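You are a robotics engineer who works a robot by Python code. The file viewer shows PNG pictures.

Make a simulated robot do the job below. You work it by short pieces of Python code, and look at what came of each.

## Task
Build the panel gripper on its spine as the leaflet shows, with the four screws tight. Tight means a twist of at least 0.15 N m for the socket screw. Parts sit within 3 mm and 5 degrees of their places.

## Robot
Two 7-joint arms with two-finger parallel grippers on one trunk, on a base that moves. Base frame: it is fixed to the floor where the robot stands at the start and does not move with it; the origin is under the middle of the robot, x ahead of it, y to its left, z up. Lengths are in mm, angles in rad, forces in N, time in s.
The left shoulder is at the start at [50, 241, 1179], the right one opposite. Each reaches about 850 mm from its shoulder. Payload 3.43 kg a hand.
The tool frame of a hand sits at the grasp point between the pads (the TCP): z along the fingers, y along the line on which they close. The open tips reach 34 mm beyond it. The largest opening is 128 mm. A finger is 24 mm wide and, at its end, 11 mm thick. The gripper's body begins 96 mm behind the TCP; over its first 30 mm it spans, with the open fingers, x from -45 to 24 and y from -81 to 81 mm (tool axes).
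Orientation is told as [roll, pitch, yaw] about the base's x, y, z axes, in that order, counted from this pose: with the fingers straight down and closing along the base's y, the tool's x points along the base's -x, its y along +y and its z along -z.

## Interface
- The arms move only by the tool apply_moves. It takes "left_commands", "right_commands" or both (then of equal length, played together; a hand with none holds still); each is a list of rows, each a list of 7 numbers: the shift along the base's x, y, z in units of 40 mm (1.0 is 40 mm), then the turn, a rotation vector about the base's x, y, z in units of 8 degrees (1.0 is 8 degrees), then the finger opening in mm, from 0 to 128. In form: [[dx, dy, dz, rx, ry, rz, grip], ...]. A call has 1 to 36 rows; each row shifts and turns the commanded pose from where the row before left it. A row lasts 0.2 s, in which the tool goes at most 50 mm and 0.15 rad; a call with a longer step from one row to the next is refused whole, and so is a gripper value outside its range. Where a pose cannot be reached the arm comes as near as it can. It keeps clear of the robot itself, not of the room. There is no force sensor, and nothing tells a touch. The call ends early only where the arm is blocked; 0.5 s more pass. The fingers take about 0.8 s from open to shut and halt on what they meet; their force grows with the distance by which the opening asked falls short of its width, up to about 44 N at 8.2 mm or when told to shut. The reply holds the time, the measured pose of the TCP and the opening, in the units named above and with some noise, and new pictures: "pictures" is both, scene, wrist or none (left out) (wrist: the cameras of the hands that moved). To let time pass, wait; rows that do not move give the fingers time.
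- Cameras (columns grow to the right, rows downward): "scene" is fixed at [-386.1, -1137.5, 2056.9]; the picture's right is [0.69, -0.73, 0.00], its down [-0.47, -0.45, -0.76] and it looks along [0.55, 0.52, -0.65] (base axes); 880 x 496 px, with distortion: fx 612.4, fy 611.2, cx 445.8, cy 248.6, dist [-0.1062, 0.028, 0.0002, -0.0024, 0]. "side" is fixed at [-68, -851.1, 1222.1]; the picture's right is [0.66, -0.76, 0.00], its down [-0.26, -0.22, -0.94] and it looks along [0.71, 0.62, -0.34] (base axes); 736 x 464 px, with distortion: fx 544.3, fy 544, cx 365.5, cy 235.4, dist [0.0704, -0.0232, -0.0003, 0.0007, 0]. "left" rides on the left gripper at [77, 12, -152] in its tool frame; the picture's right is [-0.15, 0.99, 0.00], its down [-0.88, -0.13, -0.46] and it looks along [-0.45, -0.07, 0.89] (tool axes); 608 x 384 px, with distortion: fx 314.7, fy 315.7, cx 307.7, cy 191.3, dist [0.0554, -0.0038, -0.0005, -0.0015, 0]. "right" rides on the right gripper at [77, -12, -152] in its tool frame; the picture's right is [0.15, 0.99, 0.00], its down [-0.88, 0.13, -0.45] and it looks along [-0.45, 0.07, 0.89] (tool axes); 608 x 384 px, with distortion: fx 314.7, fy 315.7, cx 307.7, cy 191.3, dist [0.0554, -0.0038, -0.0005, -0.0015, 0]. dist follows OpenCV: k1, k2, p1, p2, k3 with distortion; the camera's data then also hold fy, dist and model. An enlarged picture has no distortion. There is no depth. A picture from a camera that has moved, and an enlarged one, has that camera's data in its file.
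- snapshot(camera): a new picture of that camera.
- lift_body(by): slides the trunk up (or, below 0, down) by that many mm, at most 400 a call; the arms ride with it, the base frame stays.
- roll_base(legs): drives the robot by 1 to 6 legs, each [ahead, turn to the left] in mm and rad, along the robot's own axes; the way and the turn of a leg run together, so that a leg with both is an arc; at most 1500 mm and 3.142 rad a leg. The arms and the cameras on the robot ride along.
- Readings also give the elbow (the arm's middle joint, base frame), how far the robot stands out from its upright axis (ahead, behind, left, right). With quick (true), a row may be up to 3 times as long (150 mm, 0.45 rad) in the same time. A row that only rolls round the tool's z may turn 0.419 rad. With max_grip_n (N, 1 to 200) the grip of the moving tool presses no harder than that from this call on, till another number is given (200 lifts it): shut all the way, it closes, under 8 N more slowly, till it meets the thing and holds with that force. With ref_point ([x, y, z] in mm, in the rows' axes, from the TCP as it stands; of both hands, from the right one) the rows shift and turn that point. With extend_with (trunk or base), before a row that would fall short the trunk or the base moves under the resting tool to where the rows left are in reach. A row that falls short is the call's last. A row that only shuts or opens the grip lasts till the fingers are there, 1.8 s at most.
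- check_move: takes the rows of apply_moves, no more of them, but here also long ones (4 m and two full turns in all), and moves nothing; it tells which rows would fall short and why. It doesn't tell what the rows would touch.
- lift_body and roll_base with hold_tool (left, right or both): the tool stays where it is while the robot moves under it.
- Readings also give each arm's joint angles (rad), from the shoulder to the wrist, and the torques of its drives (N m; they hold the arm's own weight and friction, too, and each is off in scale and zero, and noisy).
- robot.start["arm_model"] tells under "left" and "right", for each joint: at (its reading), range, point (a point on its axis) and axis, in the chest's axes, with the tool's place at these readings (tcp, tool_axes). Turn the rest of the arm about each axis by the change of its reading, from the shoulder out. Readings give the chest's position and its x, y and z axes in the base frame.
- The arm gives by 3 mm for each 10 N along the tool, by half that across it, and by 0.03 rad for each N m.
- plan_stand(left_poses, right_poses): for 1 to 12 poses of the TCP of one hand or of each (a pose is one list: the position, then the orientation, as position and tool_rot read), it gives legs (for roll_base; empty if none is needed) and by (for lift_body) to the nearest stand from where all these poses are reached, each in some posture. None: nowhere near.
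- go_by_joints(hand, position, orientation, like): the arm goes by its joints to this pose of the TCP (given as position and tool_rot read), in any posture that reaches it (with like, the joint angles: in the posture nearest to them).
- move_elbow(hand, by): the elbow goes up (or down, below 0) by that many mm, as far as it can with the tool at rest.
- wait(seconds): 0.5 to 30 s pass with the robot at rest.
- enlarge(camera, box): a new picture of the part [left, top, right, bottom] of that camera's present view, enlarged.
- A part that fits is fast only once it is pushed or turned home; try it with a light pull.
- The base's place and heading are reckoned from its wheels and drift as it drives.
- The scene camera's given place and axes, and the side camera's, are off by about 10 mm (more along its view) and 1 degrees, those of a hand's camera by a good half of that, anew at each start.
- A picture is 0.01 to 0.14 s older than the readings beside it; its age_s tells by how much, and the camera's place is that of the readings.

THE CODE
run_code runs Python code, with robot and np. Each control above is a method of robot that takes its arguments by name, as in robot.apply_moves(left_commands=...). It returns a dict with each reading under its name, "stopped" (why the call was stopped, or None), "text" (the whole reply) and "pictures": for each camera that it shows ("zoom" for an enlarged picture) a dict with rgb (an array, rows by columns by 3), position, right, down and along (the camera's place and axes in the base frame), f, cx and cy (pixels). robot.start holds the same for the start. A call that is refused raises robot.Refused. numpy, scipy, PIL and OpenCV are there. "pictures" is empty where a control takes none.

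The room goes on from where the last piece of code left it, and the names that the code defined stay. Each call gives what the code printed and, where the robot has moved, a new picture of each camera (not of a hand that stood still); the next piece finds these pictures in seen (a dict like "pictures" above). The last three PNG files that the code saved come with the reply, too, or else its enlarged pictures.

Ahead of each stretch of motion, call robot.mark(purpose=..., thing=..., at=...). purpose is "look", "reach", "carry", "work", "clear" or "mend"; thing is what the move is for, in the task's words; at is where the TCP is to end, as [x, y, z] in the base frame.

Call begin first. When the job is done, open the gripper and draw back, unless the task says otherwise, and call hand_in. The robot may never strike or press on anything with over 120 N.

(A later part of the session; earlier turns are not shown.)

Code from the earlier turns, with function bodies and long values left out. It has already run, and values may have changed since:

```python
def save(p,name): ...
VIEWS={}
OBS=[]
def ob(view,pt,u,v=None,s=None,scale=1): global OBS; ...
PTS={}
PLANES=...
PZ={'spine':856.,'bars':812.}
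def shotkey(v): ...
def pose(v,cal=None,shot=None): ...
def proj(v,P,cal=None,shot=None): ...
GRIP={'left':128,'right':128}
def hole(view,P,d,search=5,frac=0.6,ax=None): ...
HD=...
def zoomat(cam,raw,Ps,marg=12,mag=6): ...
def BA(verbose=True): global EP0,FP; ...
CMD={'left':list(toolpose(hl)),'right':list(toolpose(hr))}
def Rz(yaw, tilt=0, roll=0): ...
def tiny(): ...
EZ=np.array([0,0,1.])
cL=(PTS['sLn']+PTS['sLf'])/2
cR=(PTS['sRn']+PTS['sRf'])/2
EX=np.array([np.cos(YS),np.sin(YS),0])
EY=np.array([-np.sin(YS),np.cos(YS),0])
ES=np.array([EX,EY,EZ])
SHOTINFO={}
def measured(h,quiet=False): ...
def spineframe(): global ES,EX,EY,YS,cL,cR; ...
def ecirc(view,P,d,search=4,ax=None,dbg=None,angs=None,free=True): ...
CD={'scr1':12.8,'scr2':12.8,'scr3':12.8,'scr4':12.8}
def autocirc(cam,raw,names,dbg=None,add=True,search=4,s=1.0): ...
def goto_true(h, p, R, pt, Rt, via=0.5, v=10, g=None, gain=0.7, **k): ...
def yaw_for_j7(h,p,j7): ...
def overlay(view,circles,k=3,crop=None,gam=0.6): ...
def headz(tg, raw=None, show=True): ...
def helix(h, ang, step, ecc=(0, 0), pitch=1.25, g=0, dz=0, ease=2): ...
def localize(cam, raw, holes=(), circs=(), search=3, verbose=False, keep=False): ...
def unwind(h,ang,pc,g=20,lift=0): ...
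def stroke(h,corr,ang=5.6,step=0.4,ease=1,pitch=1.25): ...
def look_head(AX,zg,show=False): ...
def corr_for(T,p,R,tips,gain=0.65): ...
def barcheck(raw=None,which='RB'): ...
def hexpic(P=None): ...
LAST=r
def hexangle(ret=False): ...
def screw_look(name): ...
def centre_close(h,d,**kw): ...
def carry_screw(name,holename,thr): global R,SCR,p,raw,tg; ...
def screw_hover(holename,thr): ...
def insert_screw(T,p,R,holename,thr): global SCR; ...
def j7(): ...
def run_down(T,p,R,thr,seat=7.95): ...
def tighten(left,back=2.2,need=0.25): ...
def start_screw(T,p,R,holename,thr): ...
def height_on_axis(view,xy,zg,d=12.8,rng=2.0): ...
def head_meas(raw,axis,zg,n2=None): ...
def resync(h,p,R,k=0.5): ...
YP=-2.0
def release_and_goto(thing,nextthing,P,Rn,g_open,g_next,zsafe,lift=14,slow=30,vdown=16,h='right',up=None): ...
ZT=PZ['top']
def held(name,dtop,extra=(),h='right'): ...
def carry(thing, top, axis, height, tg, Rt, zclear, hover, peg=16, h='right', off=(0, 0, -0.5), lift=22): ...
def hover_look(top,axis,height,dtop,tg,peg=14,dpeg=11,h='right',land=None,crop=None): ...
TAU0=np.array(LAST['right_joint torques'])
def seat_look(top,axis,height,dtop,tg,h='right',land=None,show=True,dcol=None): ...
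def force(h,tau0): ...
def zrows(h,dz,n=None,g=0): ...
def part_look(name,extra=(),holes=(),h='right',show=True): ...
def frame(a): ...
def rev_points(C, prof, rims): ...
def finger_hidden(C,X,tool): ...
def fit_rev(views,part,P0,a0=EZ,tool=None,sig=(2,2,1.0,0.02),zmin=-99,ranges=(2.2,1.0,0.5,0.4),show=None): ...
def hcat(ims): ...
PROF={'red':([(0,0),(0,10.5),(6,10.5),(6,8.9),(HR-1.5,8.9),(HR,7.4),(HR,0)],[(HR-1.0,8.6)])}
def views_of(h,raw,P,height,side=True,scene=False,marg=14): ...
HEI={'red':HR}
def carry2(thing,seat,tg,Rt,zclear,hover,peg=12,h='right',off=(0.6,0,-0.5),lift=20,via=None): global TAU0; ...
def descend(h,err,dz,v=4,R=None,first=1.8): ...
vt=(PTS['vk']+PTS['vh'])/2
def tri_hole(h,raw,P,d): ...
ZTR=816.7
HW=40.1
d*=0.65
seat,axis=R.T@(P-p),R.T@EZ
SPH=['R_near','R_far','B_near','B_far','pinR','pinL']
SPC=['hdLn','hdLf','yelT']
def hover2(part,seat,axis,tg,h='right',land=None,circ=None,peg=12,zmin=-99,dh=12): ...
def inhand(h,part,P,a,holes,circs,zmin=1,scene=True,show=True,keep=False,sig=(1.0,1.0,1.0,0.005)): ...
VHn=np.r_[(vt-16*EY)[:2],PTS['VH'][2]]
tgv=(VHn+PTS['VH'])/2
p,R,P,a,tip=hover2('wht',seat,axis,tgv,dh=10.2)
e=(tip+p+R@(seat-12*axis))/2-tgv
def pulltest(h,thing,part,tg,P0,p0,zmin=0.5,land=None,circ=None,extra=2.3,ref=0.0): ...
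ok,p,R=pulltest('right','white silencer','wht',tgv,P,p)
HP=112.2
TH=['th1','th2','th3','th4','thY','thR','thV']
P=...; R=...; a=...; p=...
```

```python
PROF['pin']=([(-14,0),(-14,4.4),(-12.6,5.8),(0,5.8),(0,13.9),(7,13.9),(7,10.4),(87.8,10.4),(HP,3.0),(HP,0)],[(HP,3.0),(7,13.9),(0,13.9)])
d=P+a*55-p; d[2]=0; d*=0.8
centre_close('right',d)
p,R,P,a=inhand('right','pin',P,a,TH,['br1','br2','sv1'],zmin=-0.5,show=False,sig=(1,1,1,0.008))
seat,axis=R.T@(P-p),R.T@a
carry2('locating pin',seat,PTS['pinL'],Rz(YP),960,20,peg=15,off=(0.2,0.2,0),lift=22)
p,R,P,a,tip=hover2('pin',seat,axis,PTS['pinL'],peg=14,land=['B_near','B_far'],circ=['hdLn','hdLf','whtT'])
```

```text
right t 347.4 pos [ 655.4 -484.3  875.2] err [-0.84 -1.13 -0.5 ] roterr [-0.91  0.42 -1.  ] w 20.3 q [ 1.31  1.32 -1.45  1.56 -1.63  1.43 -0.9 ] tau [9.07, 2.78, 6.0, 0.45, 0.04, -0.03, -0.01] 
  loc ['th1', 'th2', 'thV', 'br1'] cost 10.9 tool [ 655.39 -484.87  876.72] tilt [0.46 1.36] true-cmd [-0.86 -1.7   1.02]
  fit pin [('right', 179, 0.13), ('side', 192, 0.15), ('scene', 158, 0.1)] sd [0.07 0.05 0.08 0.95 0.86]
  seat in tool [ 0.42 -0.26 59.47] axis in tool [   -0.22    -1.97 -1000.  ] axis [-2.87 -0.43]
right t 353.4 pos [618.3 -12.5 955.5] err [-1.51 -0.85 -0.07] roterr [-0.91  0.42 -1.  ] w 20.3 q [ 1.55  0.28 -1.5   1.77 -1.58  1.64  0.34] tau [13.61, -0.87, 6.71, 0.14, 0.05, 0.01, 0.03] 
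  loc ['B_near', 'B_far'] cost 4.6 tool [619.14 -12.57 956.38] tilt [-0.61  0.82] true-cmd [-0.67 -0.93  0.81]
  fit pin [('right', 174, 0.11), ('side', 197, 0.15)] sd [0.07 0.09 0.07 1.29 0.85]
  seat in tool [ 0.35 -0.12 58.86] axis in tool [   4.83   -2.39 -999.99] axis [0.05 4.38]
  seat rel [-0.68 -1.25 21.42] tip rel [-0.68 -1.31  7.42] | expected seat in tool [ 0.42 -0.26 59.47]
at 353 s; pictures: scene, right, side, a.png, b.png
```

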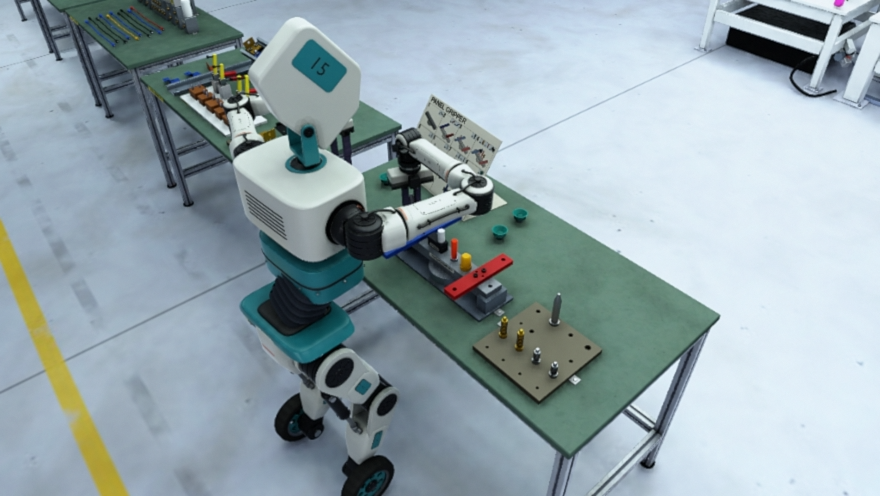

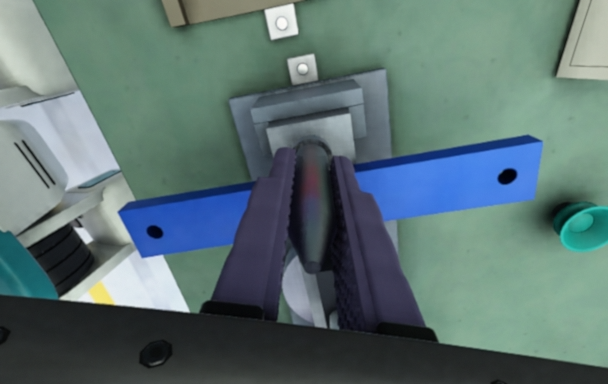

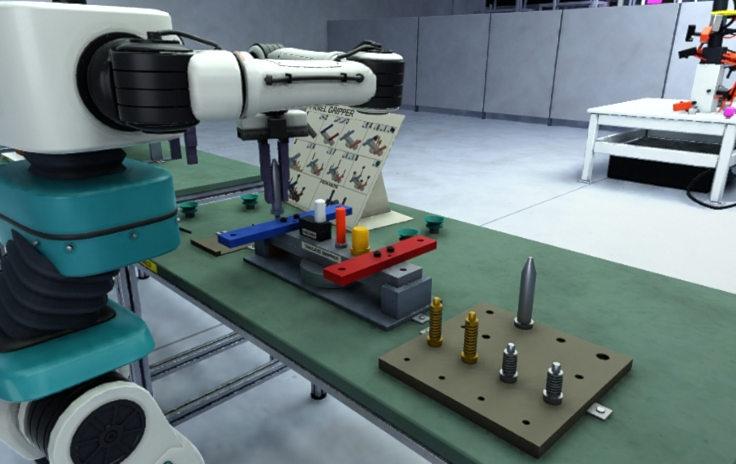

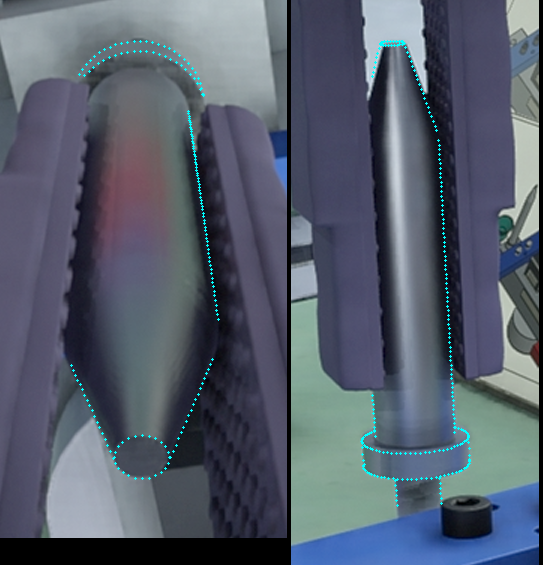

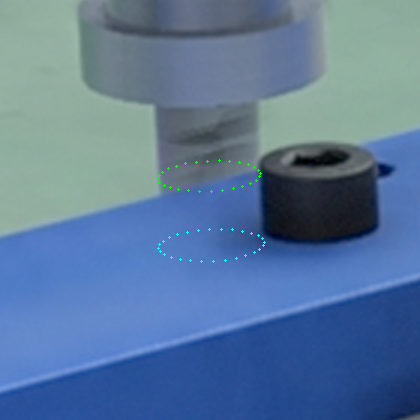

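```python
def press_in(h,thing,part,tg,P,tip,land,circ,press=5.5,zmin=-0.5,ref=0.0):
    descend(h,tip-tg,-(P-tg)[2]-press); F=force(h,TAU0); print('F',F)
    p,R,P,a=inhand(h,part,tg,EZ,land,circ,zmin=zmin,scene=False); print('  seat rel',ES@(P-tg))
    if P[2]-tg[2]>0.7 or abs(F[2])<8: print('NOT SEATED?'); return False,p,R,P
    ok,p,R=pulltest(h,thing,part,tg,P,p,zmin=zmin,land=land,circ=circ,ref=ref); return ok,p,R,P
ref=p[2]-CMD['right'][0][2]
ok,p,R,P=press_in('right','locating pin','pin',PTS['pinL'],P,tip,['B_near','B_far'],['hdLn','hdLf','whtT'],ref=ref); print(ok)
```

```text
right t 355.4 pos [619.8 -10.2 934. ] err [-0.64  0.45  5.35] roterr [-0.91  0.42  1.  ] w 20.3 q [ 1.52  0.28 -1.53  1.76 -1.62  1.61  0.33] tau [7.98, -0.9, 1.59, -0.68, -0.3, -0.45, -0.09] 
F [  1.78   1.76 -17.56]
  loc ['B_near', 'B_far'] cost 3.3 tool [620.12 -11.04 935.56] tilt [ 0.49 -0.93] true-cmd [-0.32 -0.39  6.91]
  fit pin [('right', 174, 0.13), ('side', 177, 0.17)] sd [0.07 0.11 0.08 1.37 0.91]
  seat in tool [ 0.53 -0.03 59.24] axis in tool [    0.22    -3.09 -1000.  ] axis [-2.78  2.54]
  seat rel [0.33 0.37 0.23]
  loc ['B_near', 'B_far'] cost 1.8 tool [620.1  -11.04 934.89] tilt [ 0.   -0.66] true-cmd [-0.34 -0.38 -2.17]
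  fit pin [('right', 177, 0.13), ('side', 168, 0.19)] sd [0.07 0.11 0.08 1.39 0.91]
  seat in tool [ 0.66 -0.01 59.05] axis in tool [   0.3    -3.68 -999.99] axis [-2.95  2.4 ]
  pull F [-0.19 -1.28  5.51] rise -0.49 hand rise -0.67
True
at 357 s; pictures: scene, right, side, a.png
```

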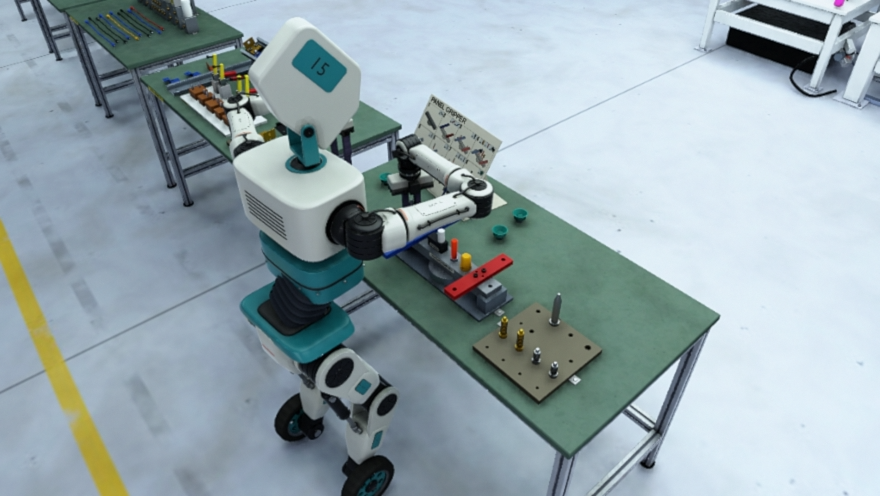

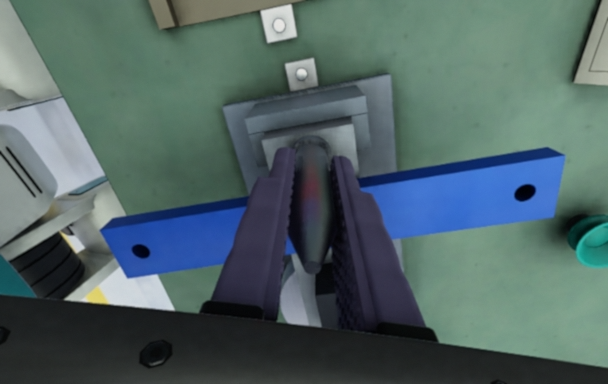

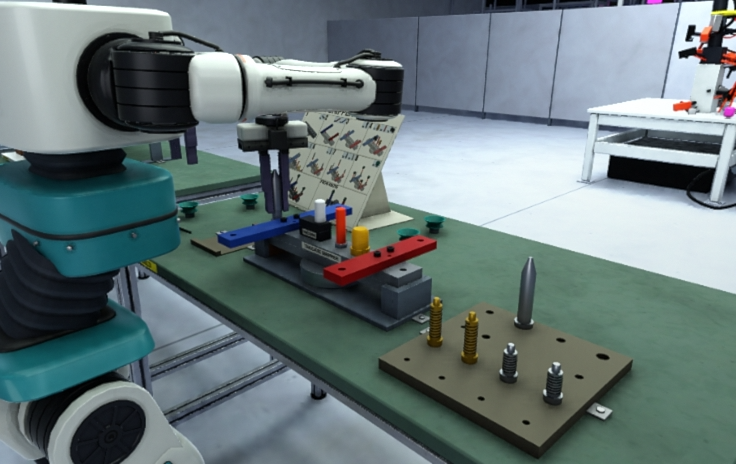

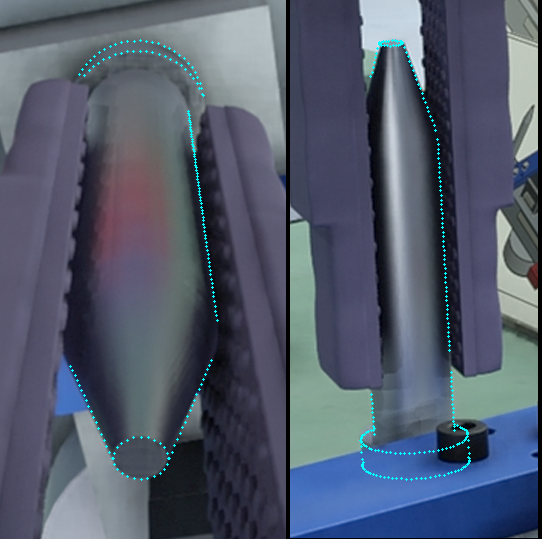

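```python
c,Rc=CMD['right']; CMD['right']=[c+[-0.6,-0.8,0.4],Rc]
PTS['pinLT']=PTS['pinL']+[0,0,HP]; CD['pinLT']=6.0
PTS['thP1']=np.r_[PTS['pin1'][:2],ZTR]; HD['thP1']=13; TH.append('thP1')
S0=np.r_[PTS['pin2'][:2],ZTR]
release_and_goto('locating pin','locating pin',S0+[0,0,25+34],Rz(YP),35,35,1042,lift=82,slow=88,vdown=20)
p,R,P,a=inhand('right','pin',S0,EZ,TH,['br1','br2','sv1','sv2'],zmin=-0.5,sig=(2,2,1,0.01),show=False); print(P-S0)
d=P+a*55-p; d[2]=0
assert np.linalg.norm(d)<4
d*=0.75; centre_close('right',d)
p,R,P,a=inhand('right','pin',P,a,TH,['br1','br2','sv1','sv2'],zmin=-0.5,show=False,sig=(1,1,1,0.008))
seat,axis=R.T@(P-p),R.T@a
carry2('locating pin',seat,PTS['pinR'],Rz(YP),905,20,peg=15,off=(0.2,0.2,0),lift=22)
PTS['hdRn']=np.r_[578.57,-312.87,ZT+7.9]; PTS['hdRf']=np.r_[610.35,-315.58,ZT+7.9]; CD.update({'hdRn':12.8,'hdRf':12.8})
p,R,P,a,tip=hover2('pin',seat,axis,PTS['pinR'],peg=14,land=['R_near','R_far','thP1'],circ=['hdRn','hdRf','yelT','br1'])
```

```text
right t 363.7 pos [ 650.5 -544.4  873.8] err [ 0.17 -0.22 -1.9 ] roterr [-0.08  2.23  1.  ] w 35.2 q [ 1.34  1.35 -1.5   1.4  -1.59  1.41 -1.1 ] tau [8.69, 2.39, 5.63, -0.09, 0.04, -0.02, -0.06] 
  loc ['th2', 'th3', 'thY', 'thV', 'thP1', 'br2'] cost 7.4 tool [ 650.54 -545.37  875.08] tilt [-2.83 -0.21] true-cmd [ 0.21 -1.2  -0.62]
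  fit pin [('right', 273, 0.13), ('side', 187, 0.11), ('scene', 144, 0.13)] sd [0.05 0.05 0.06 1.06 0.84]
  seat in tool [ 0.89 -0.7  58.24] axis in tool [   -1.1     -2.83 -1000.  ] axis [-0.38 -0.81]
[-0.21 -0.03  0.14]
right t 364.6 pos [ 649.6 -543.3  875.8] err [-0.4   0.04  0.1 ] roterr [-0.91  0.42  1.  ] w 20.2 q [ 1.34  1.35 -1.5   1.41 -1.59  1.41 -1.09] tau [8.5, 2.75, 5.78, 0.03, 0.02, -0.08, -0.01] 
  loc ['th2', 'th3', 'thV', 'thP1', 'br2'] cost 3.3 tool [ 650.41 -543.86  875.14] tilt [-1.63 -0.3 ] true-cmd [ 0.41 -0.52 -0.56]
  fit pin [('right', 171, 0.1), ('side', 189, 0.11), ('scene', 156, 0.14)] sd [0.07 0.05 0.07 1.   1.  ]
  seat in tool [-0.37  0.   58.17] axis in tool [  -1.35   -3.09 -999.99] axis [-1.76 -0.34]
right t 368.0 pos [ 593.1 -357.3  952.7] err [ 2.49  0.2  -1.57] roterr [-0.08  2.23  1.  ] w 20.2 q [ 1.41  1.36 -1.35  2.08 -1.57  1.64 -0.43] tau [8.15, 1.56, 6.21, 0.1, -0.01, -0.07, 0.02] 
  loc ['R_near', 'R_far', 'thP1', 'hdRn', 'hdRf'] cost 8.7 tool [ 592.08 -358.86  953.69] tilt [-2.97  0.36] true-cmd [ 1.48 -1.35 -0.59]
  fit pin [('right', 171, 0.13), ('side', 205, 0.24)] sd [0.08 0.08 0.08 1.19 0.98]
  seat in tool [-0.39 -0.2  57.4 ] axis in tool [  10.59   -4.94 -999.93] axis [ 2.45 10.13]
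  seat rel [ 1.05 -1.31 20.18] tip rel [ 1.03 -1.45  6.18] | expected seat in tool [-0.37  0.   58.17]
at 368 s; pictures: scene, right, side, a.png, b.png
```

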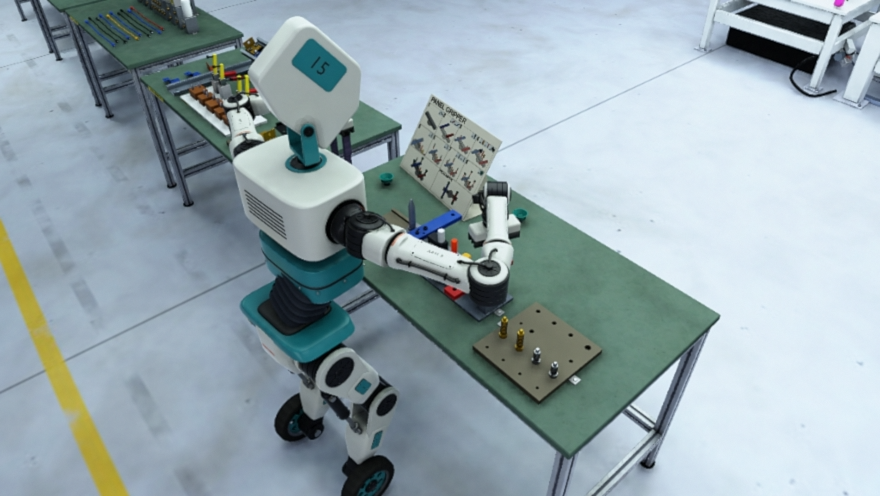

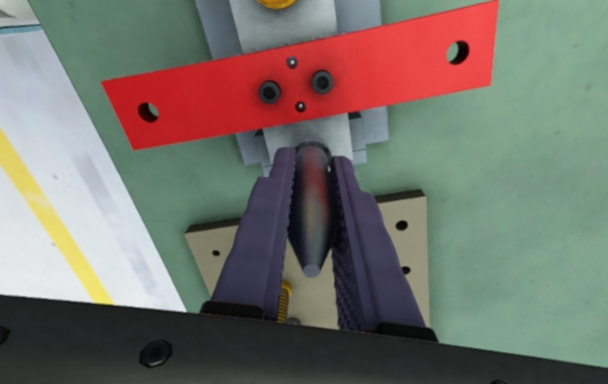

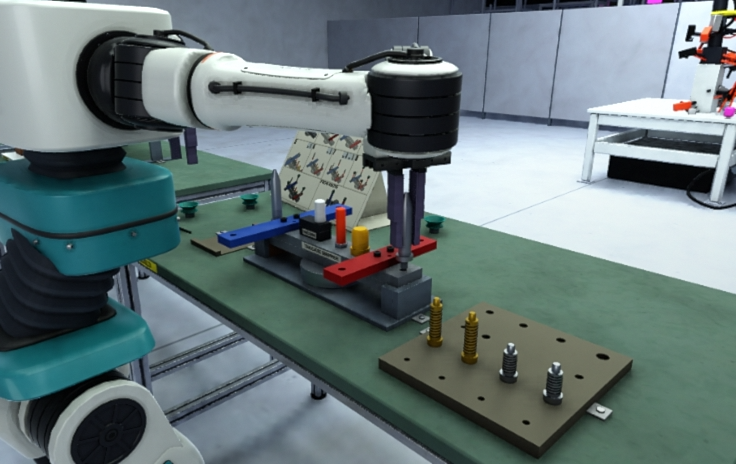

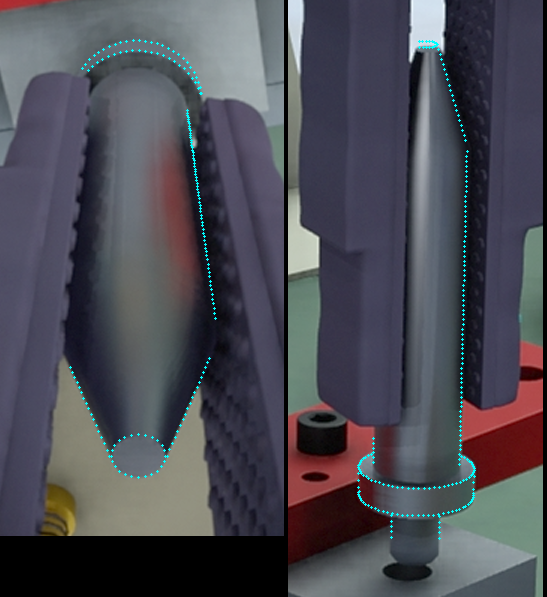

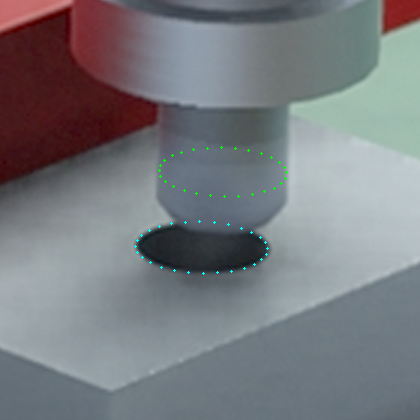

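```python
def press_in(h,thing,part,tg,P,tip,land,circ,press=5.5,zmin=-0.5,ref=0.0,first=1.8):
    descend(h,tip-tg,-(P-tg)[2]-press,first=first); F=force(h,TAU0); print('F',F)
    p,R,P,a=inhand(h,part,tg,EZ,land,circ,zmin=zmin,scene=False); print('  seat rel',ES@(P-tg))
    if P[2]-tg[2]>0.9 or abs(F[2])<8: print('NOT SEATED?'); return False,p,R,P
    ok,p,R=pulltest(h,thing,part,tg,P,p,zmin=zmin,land=land,circ=circ,ref=ref); return ok,p,R,P
ref=p[2]-CMD['right'][0][2]
ok,p,R,P=press_in('right','locating pin','pin',PTS['pinR'],P,tip,['R_near','R_far','thP1'],['hdRn','hdRf','yelT'],ref=ref,first=0.5,press=5); print(ok)
```

```text
right t 369.7 pos [ 591.  -356.1  932.7] err [1.14 0.13 3.61] roterr [-4.31 -4.63  1.01] w 20.2 q [ 1.36  1.36 -1.37  2.09 -1.61  1.59 -0.42] tau [2.61, 0.97, 1.57, 0.35, 0.68, -0.13, -0.08] 
F [ -1.6    2.09 -15.29]
  loc ['R_near', 'R_far', 'thP1', 'hdRn', 'hdRf'] cost 9.0 tool [ 590.89 -357.19  934.73] tilt [ 3.96 -0.87] true-cmd [ 1.03 -0.96  5.64]
  fit pin [('right', 172, 0.13), ('side', 189, 0.13)] sd [0.09 0.09 0.09 1.27 0.99]
  seat in tool [-0.34 -0.12 58.68] axis in tool [  -0.16   -3.53 -999.99] axis [-6.51  3.76]
  seat rel [ 0.16  0.07 -0.05]
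  loc ['R_near', 'R_far', 'thP1', 'hdRn', 'hdRf'] cost 11.5 tool [ 591.12 -357.44  934.29] tilt [-2.03  0.3 ] true-cmd [ 1.27 -1.21 -3.32]
  fit pin [('right', 174, 0.11), ('side', 191, 0.13)] sd [0.08 0.09 0.08 1.25 0.98]
  seat in tool [-0.05 -0.08 58.24] axis in tool [   0.2    -4.62 -999.99] axis [-2.39  0.99]
  pull F [-2.4   0.96  6.89] rise 0.01 hand rise -0.43
True
at 371 s; pictures: scene, right, side, a.png
```

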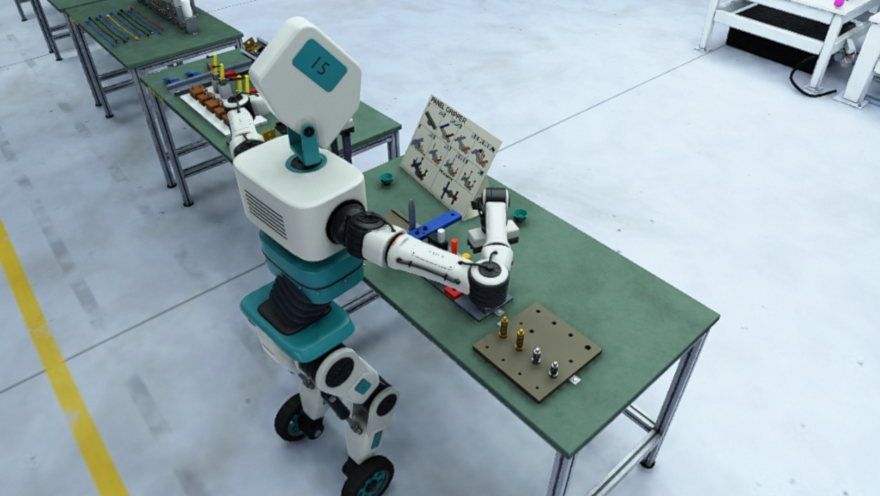

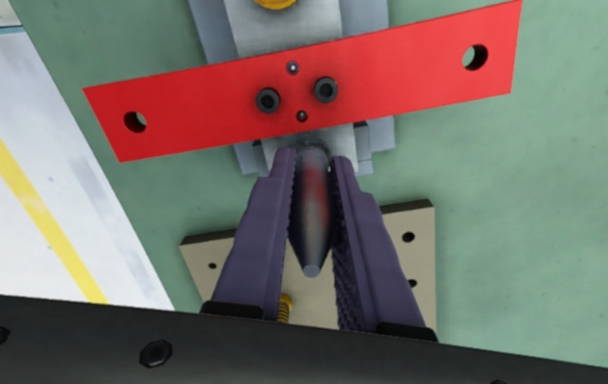

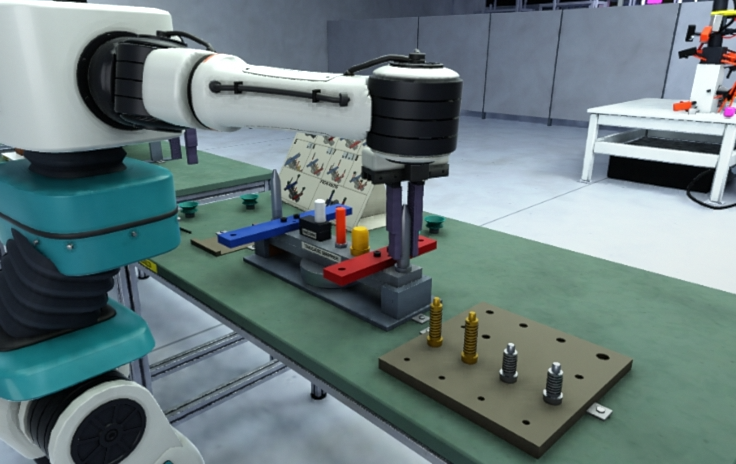

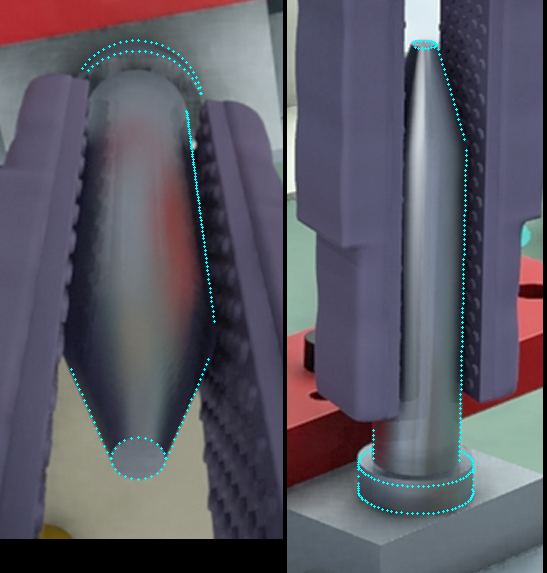

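```python
import time; t0=time.time()
OBS=[o for o in OBS if not(o[1] in('B_near','B_far','R_near','R_far','B_sn','B_sf','R_sn','R_sf'))]
PLANES['top']=['B_near','B_far','R_near','R_far']
names=[n for n in VIEWS if n.startswith('right_z')]
# time stamps through the shots
keys=list(SHOTINFO); start=[i for i,k in enumerate(keys) if abs(SHOTINFO[k]['pos'][0]-633)<3 and abs(SHOTINFO[k]['pos'][1]+56)<3][0]
good=set(keys[start:]); seen_=set(); cnt={}
LM={'B_near':12.3,'B_far':12.3,'R_near':12.3,'R_far':12.3,'pinL':12.1,'pinR':12.1,'vk':8.1,'vh':12.1,'hred':12.1,'hyel':16.1}
for n in names:
    v=VIEWS[n]; k=shotkey(v)
    if k not in good or v['f']<1350 or v['f']>1500: continue
    for p_,dd in LM.items():
        if (k,p_) in seen_: continue
        u=proj(v,PTS[p_])
        if abs(u[0]-304)<230 and abs(u[1]-192)<120 and ((PTS[p_]-pose(v)[0])@pose(v)[1])[2]>50:
            X,d_,q=ecirc(n,PTS[p_],dd+0.1,1.5)
            if q>0.8 and abs(d_-dd)<0.5: ob(n,p_,*proj(n,X),0.8); seen_.add((k,p_)); cnt[p_]=cnt.get(p_,0)+1
print(cnt,time.time()-t0)
for cam in('side','scene'):
    for p_ in PLANES['top']:
        n=zoomat(cam,'raw0'+cam,PTS[p_]); b=hole(n,PTS[p_],12.3,3,0.55)
        if b is not None: ob(n,p_,*proj(n,b[0]),0.7); print(cam,p_,b[0]-PTS[p_],b[1])
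old={k:PTS[k].copy() for k in PTS}
sd=BA(); spineframe(); ZT=PZ['top']; ZS=PZ['spine']
for p_ in list(LM)+['br1','br2','sv1','sv2']: print(p_,PTS[p_],PTS[p_]-old[p_])
print(ES@(PTS['B_near']-cL),ES@(PTS['B_far']-cL),ES@(PTS['R_near']-cR),ES@(PTS['R_far']-cR),time.time()-t0); tiny()
```

```text
{'B_near': 13, 'vk': 6, 'B_far': 3, 'pinL': 1, 'R_near': 4, 'pinR': 3, 'hred': 3, 'R_far': 7, 'vh': 3} 25.326419591903687
side B_near [0.12 0.04 0.  ] 12.191188284311046
side R_near [0.03 0.37 0.  ] 12.214584805102279
scene B_far [ 0.07 -0.34  0.  ] 12.18682818242825
cost 96.7 n 883 FP [11.76  0.71 34.  ] EP0 [-2.1   0.53  1.03] {'spine': 876.01, 'bars': 827.91, 'scr': 829.77, 'tray': 816.16, 'cups': 833.93, 'valve': 850.78, 'top': 891.89}
scene [-3.45  5.3  -3.82] [ 0.76 -0.49 -0.32] sd [2.54 2.48 2.09] [0.08 0.08 0.07]
side [-4.59 -2.61 -3.32] [ 0.58  0.12 -0.03] sd [0.94 0.93 1.08] [0.05 0.05 0.04]
left [ -3.3    3.06 -12.45] [-0.81 -0.31 -0.28] sd [0.32 0.49 0.71] [0.1  0.07 0.06]
right [-1.53 -1.89 13.18] [ 0.25  0.05 -0.84] sd [0.23 0.4  0.64] [0.08 0.06 0.05]
B_near [486.76 -44.13 891.88] [-0.24 -1.1   0.07]
B_far [745.61 -64.99 891.92] [-0.22  0.15  0.11]
R_near [ 500.29 -305.42  891.88] [0.26 0.16 0.06]
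R_far [ 689.71 -321.92  891.9 ] [ 0.61 -0.26  0.1 ]
pinL [620.31 -10.94 876.02] [ 0.36  0.02 -0.09]
pinR [ 591.1  -357.77  876.03] [ 0.44 -0.12 -0.07]
vk [ 611.83 -112.51  875.98] [ 0.42  0.   -0.1 ]
vh [ 608.46 -152.37  875.99] [ 0.41 -0.01 -0.1 ]
hred [ 603.91 -206.22  875.99] [ 0.41 -0.03 -0.08]
hyel [ 599.7  -256.09  876.01] [ 0.42 -0.06 -0.08]
br1 [ 516.1  -472.82  888.95] [ 0.68 -0.01 -0.25]
br2 [ 511.04 -532.62  888.85] [ 0.11 -0.33  0.19]
sv1 [ 505.92 -592.44  866.94] [ 0.49 -0.18 -0.09]
sv2 [ 501.07 -652.19  866.6 ] [ 0.28 -0.3   0.1 ]
[-130.35   -0.3    15.87] [129.33   0.64  15.91] [-94.92   0.52  15.85] [95.21 -0.02 15.87] 40.00515580177307
at 371 s; pictures: none, as the robot has not moved
```

```python
for k,s in(('hdLn','sLn'),('hdLf','sLf'),('hdRn','sRn'),('hdRf','sRf')): PTS[k]=np.r_[PTS[s][:2],ZT+7.85]
PTS['pinLT']=PTS['pinL']+[0,0,112]; PTS['pinRT']=PTS['pinR']+[0,0,112]; CD['pinRT']=6.0; PTS['yelT']=PTS['hyel']+[0,0,47.3]; PTS['redT']=PTS['hred']+[0,0,72.2]
PTS['thP2']=np.r_[PTS['pin2'][:2],ZTR]; HD['thP2']=13; PTS['thW']=np.r_[PTS['wht'][:2],ZTR]; HD['thW']=11
for i in range(4): PTS['th%d'%(i+1)]=np.r_[PTS['scr%d'%(i+1)][:2],ZTR]
TH=['th1','th2','th3','th4','thP1','thP2','thV','thR']
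def stemprof(H): return ([(-14,0),(-14,4.4),(-12.6,5.8),(0,5.8),(0,10.9),(8,10.9),(8,8.0),(8.1,8.0),(H-11.2,8.0),(H-11.2,4.9),(H-1.4,4.9),(H,3.6),(H,0)],[(H,3.6),(H-11.2,8.0),(8,10.9),(0,10.9)])
HB=72.1; HS=50.1; PROF['br']=stemprof(HB); PROF['sv']=stemprof(HS); HEI['br']=HB; HEI['sv']=HS
# the springs hide the body's outline: keep it out of the fit
def rev_points_wrap(f):
    def g_(C,prof,rims):
        L,Tn=f(C,prof,rims)
        if len(prof)==13 and prof[6]==(8,8.0):
            H=prof[-1][0]; k=~((L[:,2]>8.05)&(L[:,2]<H-11.25)); L,Tn=L[k],Tn[k]
        return L,Tn
    return g_
if not hasattr(rev_points,'wrapped'): rev_points=rev_points_wrap(rev_points); rev_points.wrapped=True
c,Rc=CMD['right']; CMD['right']=[c+[0.6,-0.6,-0.3],Rc]
S0=np.r_[PTS['br1'][:2],ZTR]
release_and_goto('locating pin','brass stem',S0+[0,0,13+34],Rz(YP),35,33,1038,lift=84,slow=66,vdown=20)
p,R,P,a=inhand('right','br',S0,EZ,TH,['br2','sv1'],zmin=-0.5,sig=(2,2,1,0.01)); print(P-S0)
```

```text
right t 375.6 pos [ 515.3 -470.7  863.8] err [-0.8   2.12  0.1 ] roterr [-0.91  0.42 -0.  ] w 33.6 q [ 1.25  1.74 -1.55  2.07 -1.67  1.28 -0.8 ] tau [3.5, 3.11, 5.03, 0.33, 0.0, 0.0, 0.01] 
  loc ['th1', 'th3', 'thP1', 'thP2', 'thV', 'thR'] cost 10.5 tool [ 516.24 -471.76  863.39] tilt [-0.81 -2.5 ] true-cmd [ 0.14  1.06 -0.31]
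  fit br [('right', 131, 0.07), ('side', 99, 0.1), ('scene', 123, 0.13)] sd [0.07 0.07 0.07 1.52 1.39]
  seat in tool [-0.79  0.23 46.22] axis in tool [  -4.59   -1.24 -999.99] axis [-1.26 -1.73]
[-0.07  0.15  0.48]
at 376 s; pictures: scene, right, side, a.png
```

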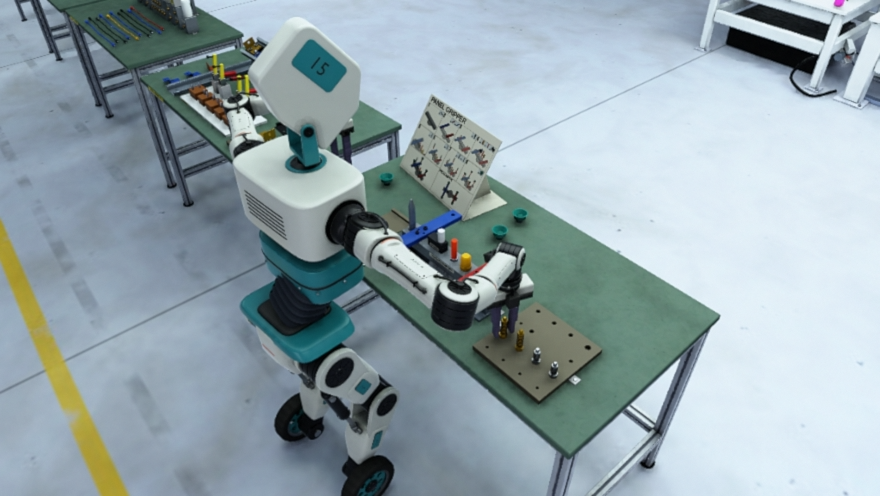

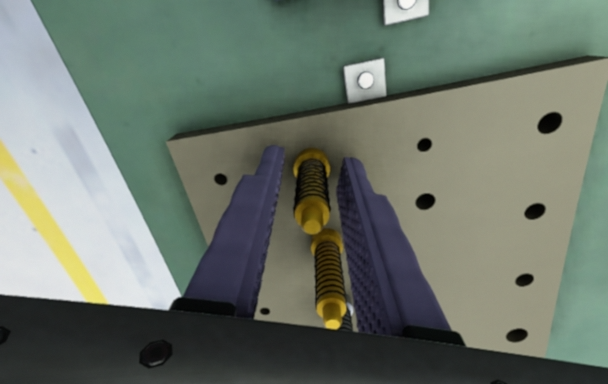

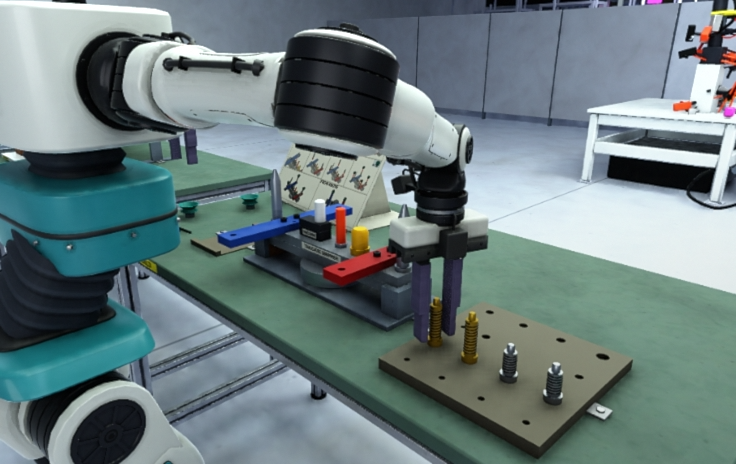

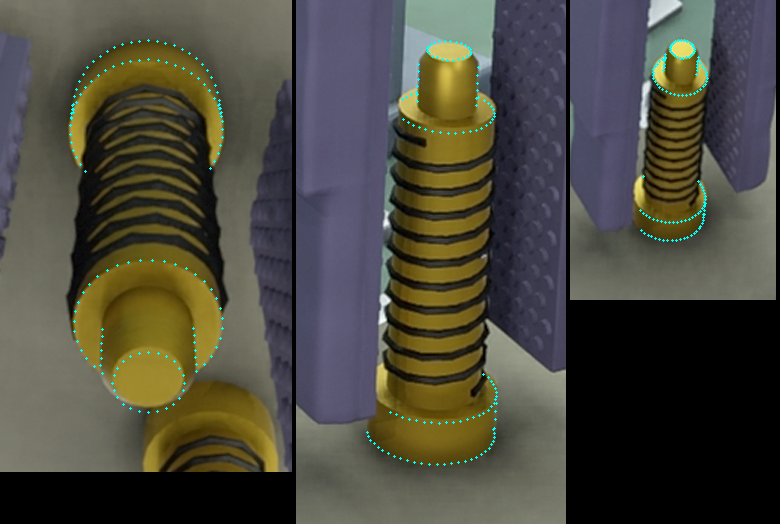

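```python
def take(part,P,a,p,holes,circs,zc=30):
    d=P+a*zc-p; d[2]=0; assert np.linalg.norm(d)<4; d*=0.7 if np.linalg.norm(d)>1.2 else 0.5
    centre_close('right',d)
    p,R,P,a=inhand('right',part,P,a,holes,circs,zmin=-0.5,show=False,sig=(1,1,1,0.008))
    return R.T@(P-p),R.T@a
seat,axis=take('br',P,a,p,TH,['br2','sv1'])
carry2('brass stem',seat,PTS['B_far'],Rz(YP),918,22,peg=16,off=(0.0,0.3,0),lift=22,via=((700,-455),Rz(YP)))
p,R,P,a,tip=hover2('br',seat,axis,PTS['B_far'],peg=14,land=['B_near','R_far'],circ=['hdLn','hdLf','pinLT','whtT','redT'],dh=12.2)
```

```text
right t 376.5 pos [ 514.4 -471.4  864. ] err [-1.58  1.9   0.3 ] roterr [-1.33 -0.49  0.  ] w 14.8 q [ 1.25  1.74 -1.55  2.07 -1.67  1.28 -0.8 ] tau [3.52, 3.39, 4.99, 0.29, 0.09, 0.13, -0.06] 
  loc ['th1', 'thP1', 'thP2', 'thV', 'thR'] cost 10.5 tool [ 515.92 -472.96  863.11] tilt [ 0.98 -1.37] true-cmd [-0.06  0.33 -0.59]
  fit br [('right', 72, 0.13), ('side', 69, 0.12), ('scene', 67, 0.13)] sd [0.11 0.08 0.09 1.97 2.02]
  seat in tool [ 0.43 -0.4  45.91] axis in tool [  -3.9     1.62 -999.99] axis [-0.47 -2.57]
right t 382.1 pos [745.7 -64.6 960. ] err [-0.09  1.24  0.18] roterr [ 2.8  -3.48 -1.  ] w 14.7 q [ 1.52  0.28 -1.42  1.31 -1.66  1.68 -0.12] tau [15.16, -0.06, 5.48, 0.24, 0.02, -0.06, -0.1] 
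  loc ['hdLn', 'hdLf'] cost 2.3 tool [745.58 -65.32 960.3 ] tilt [1.72 3.55] true-cmd [-0.21  0.52  0.47]
  fit br [('right', 74, 0.11), ('side', 113, 0.24)] sd [0.11 0.1  0.1  2.08 1.86]
  seat in tool [ 0.13 -0.05 46.33] axis in tool [   2.29   -4.51 -999.99] axis [-6.19  1.45]
  seat rel [ 0.13 -0.07 22.05] tip rel [ 0.22 -0.08  8.05] | expected seat in tool [ 0.43 -0.4  45.91]
at 382 s; pictures: scene, right, side, a.png, b.png
```

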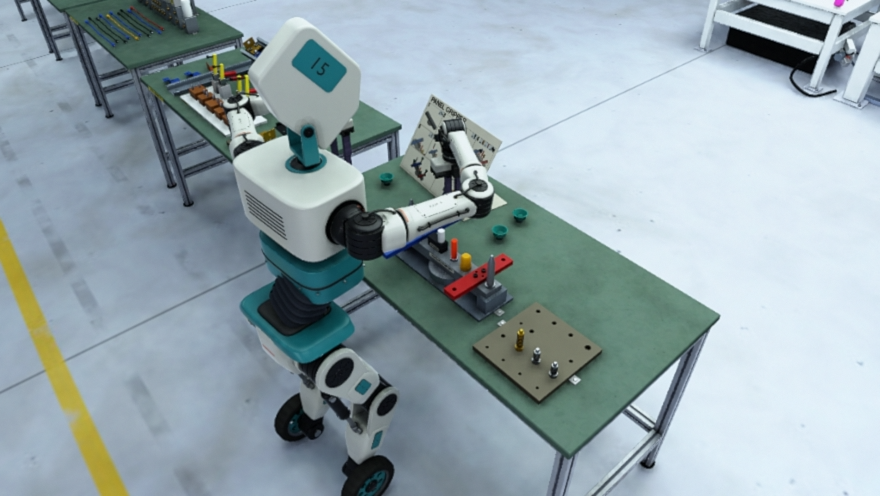

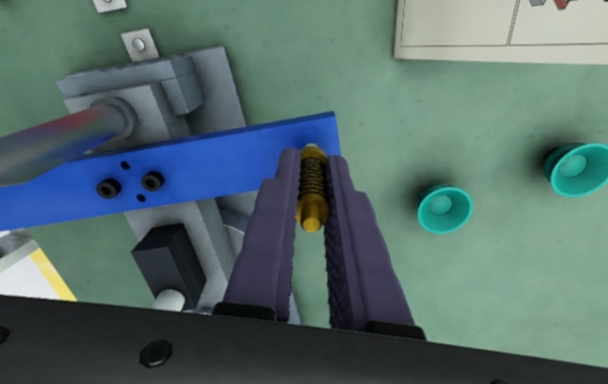

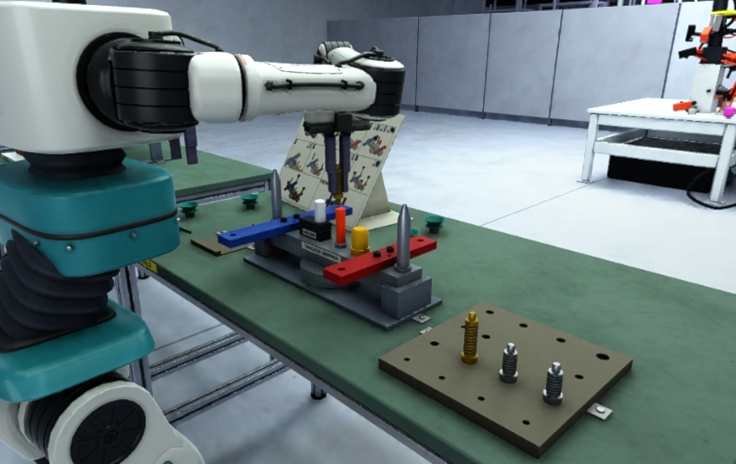

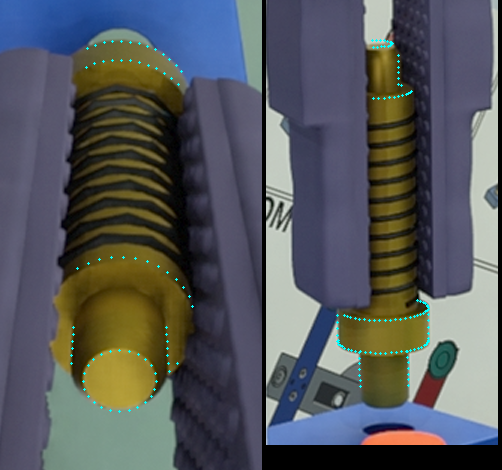

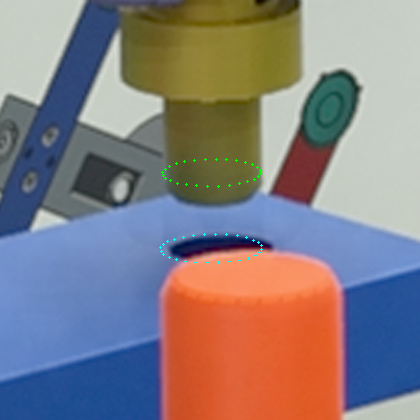

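```python
def hole_arc(h,tg,d,span=1.0,search=2.0):
    raw=[n for n in VIEWS if n.startswith(h+'_raw')][-1]; n=zoomat(h,raw,tg,mag=6); C,_=pose(VIEWS[n]); v=(C-tg)[:2]
    a0=np.arctan2(-v[0],-v[1]); dbg=[]
    X,dd,q=ecirc(n,tg,d,search,angs=a0+np.linspace(-span,span,50),free=False,dbg=dbg); print('  arc',ES@(X-tg),'q %.2f'%q); return X,dbg[0]
X,im=hole_arc('right',PTS['B_far'],12.45,0.85)
n3=zoomat('side','raw0side',PTS['B_far']+[0,0,10],mag=6)
save(hcat([im,overlay(n3,[(X,12.3,(0,255,255)),(tip,11.7,(0,255,0))],4,(420,300))]),'a.png'); print(ES@(tip-X))
```

```text
arc [ 0.2  -0.84  0.  ] q 1.00
[0.02 0.76 8.05]
at 382 s; pictures: a.png
```

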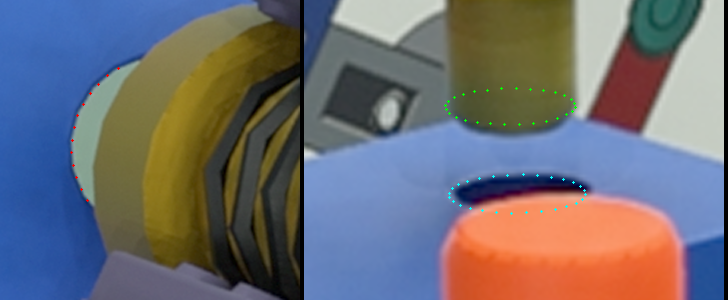

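```python
PTS['B_far']=PTS['B_far']+0.4*EX-0.85*EY
PROF['br']=stemprof(HB); 
for k in('br','sv'):
    pr=PROF[k][0]; pr[0]=(-16,0); pr[1]=(-16,4.4); pr[2]=(-14.6,5.8)
ref=p[2]-CMD['right'][0][2]
ok,p,R,P=press_in('right','brass stem','br',PTS['B_far'],P,tip,[],['hdLn','hdLf'],ref=ref,press=5); print(ok)
```

```text
right t 384.0 pos [745.  -66.9 938.1] err [-0.86 -0.57  5.32] roterr [ 2.73 -1.25  1.  ] w 14.7 q [ 1.48  0.29 -1.44  1.31 -1.68  1.65 -0.13] tau [11.52, 0.58, 1.98, -0.62, -0.69, 0.08, -0.05] 
F [ 2.09 -1.84 -9.69]
  loc ['hdLn', 'hdLf'] cost 2.4 tool [745.55 -66.44 938.62] tilt [-0.3   2.52] true-cmd [-0.31 -0.11  5.84]
  fit br [('right', 73, 0.08), ('side', 91, 0.18)] sd [0.13 0.11 0.08 2.07 2.15]
  seat in tool [ 0.28 -0.06 45.54] axis in tool [   8.48   -6.22 -999.94] axis [-2.91  7.89]
  seat rel [-0.27 -0.21  1.16]
NOT SEATED?
False
at 384 s; pictures: scene, right, side, a.png
```

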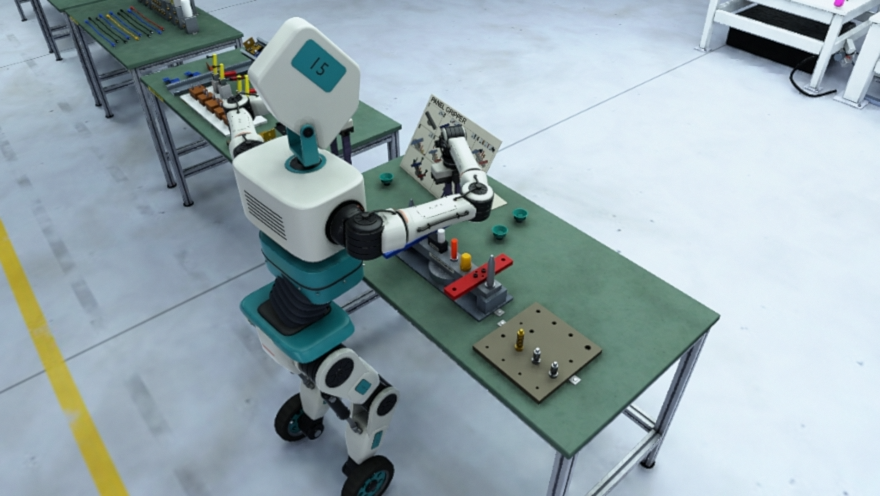

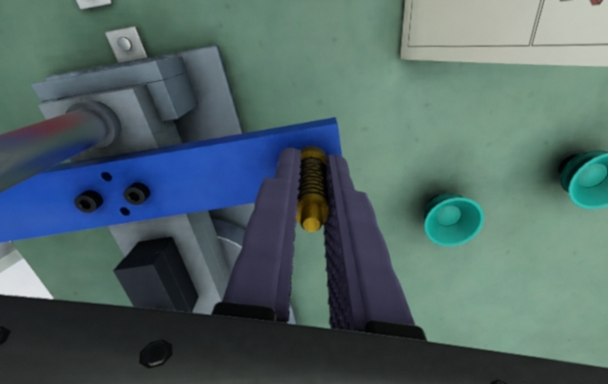

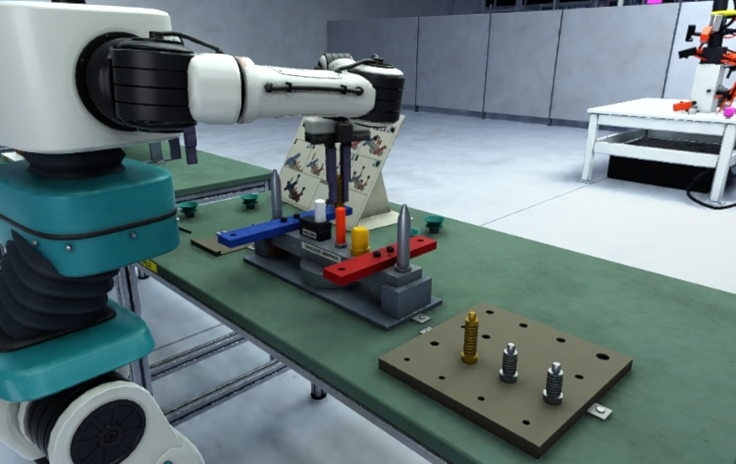

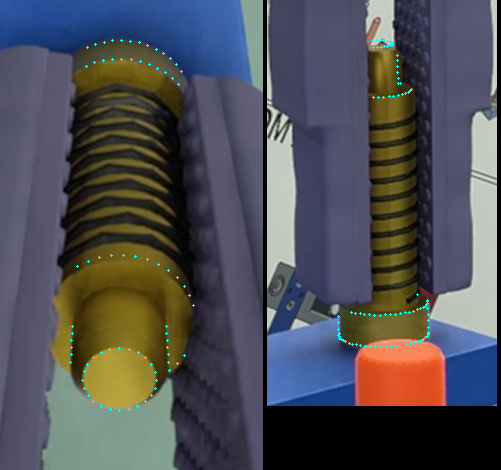

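```python
n3=zoomat('side','raw0side',PTS['B_far']+[0,0,10],mag=6); im1=overlay(n3,[(PTS['B_far'],21.8,(0,255,255)),(PTS['B_far']+[0,0,8],21.8,(0,255,0))],5,(420,320))
zrows('right',-3.5); print('F',force('right',TAU0))
p,R,P,a=inhand('right','br',PTS['B_far'],EZ,[],['hdLn','hdLf'],zmin=-0.5,scene=False,show=False); print('  seat rel',ES@(P-PTS['B_far']))
n3=zoomat('side','raw0side',PTS['B_far']+[0,0,10],mag=6); im2=overlay(n3,[(PTS['B_far'],21.8,(0,255,255)),(PTS['B_far']+[0,0,8],21.8,(0,255,0))],5,(420,320))
save(hcat([im1,im2]),'a.png')
```

```text
F [  3.53   0.3  -16.76]
  loc ['hdLn', 'hdLf'] cost 2.3 tool [745.54 -66.46 938.56] tilt [-0.14  2.61] true-cmd [-0.32 -0.13  9.28]
  fit br [('right', 72, 0.1), ('side', 88, 0.17)] sd [0.13 0.11 0.08 2.12 2.16]
  seat in tool [ 0.27 -0.07 45.52] axis in tool [   8.67   -5.6  -999.95] axis [-2.45  7.79]
  seat rel [-0.28 -0.23  1.13]
at 385 s; pictures: scene, side, a.png
```

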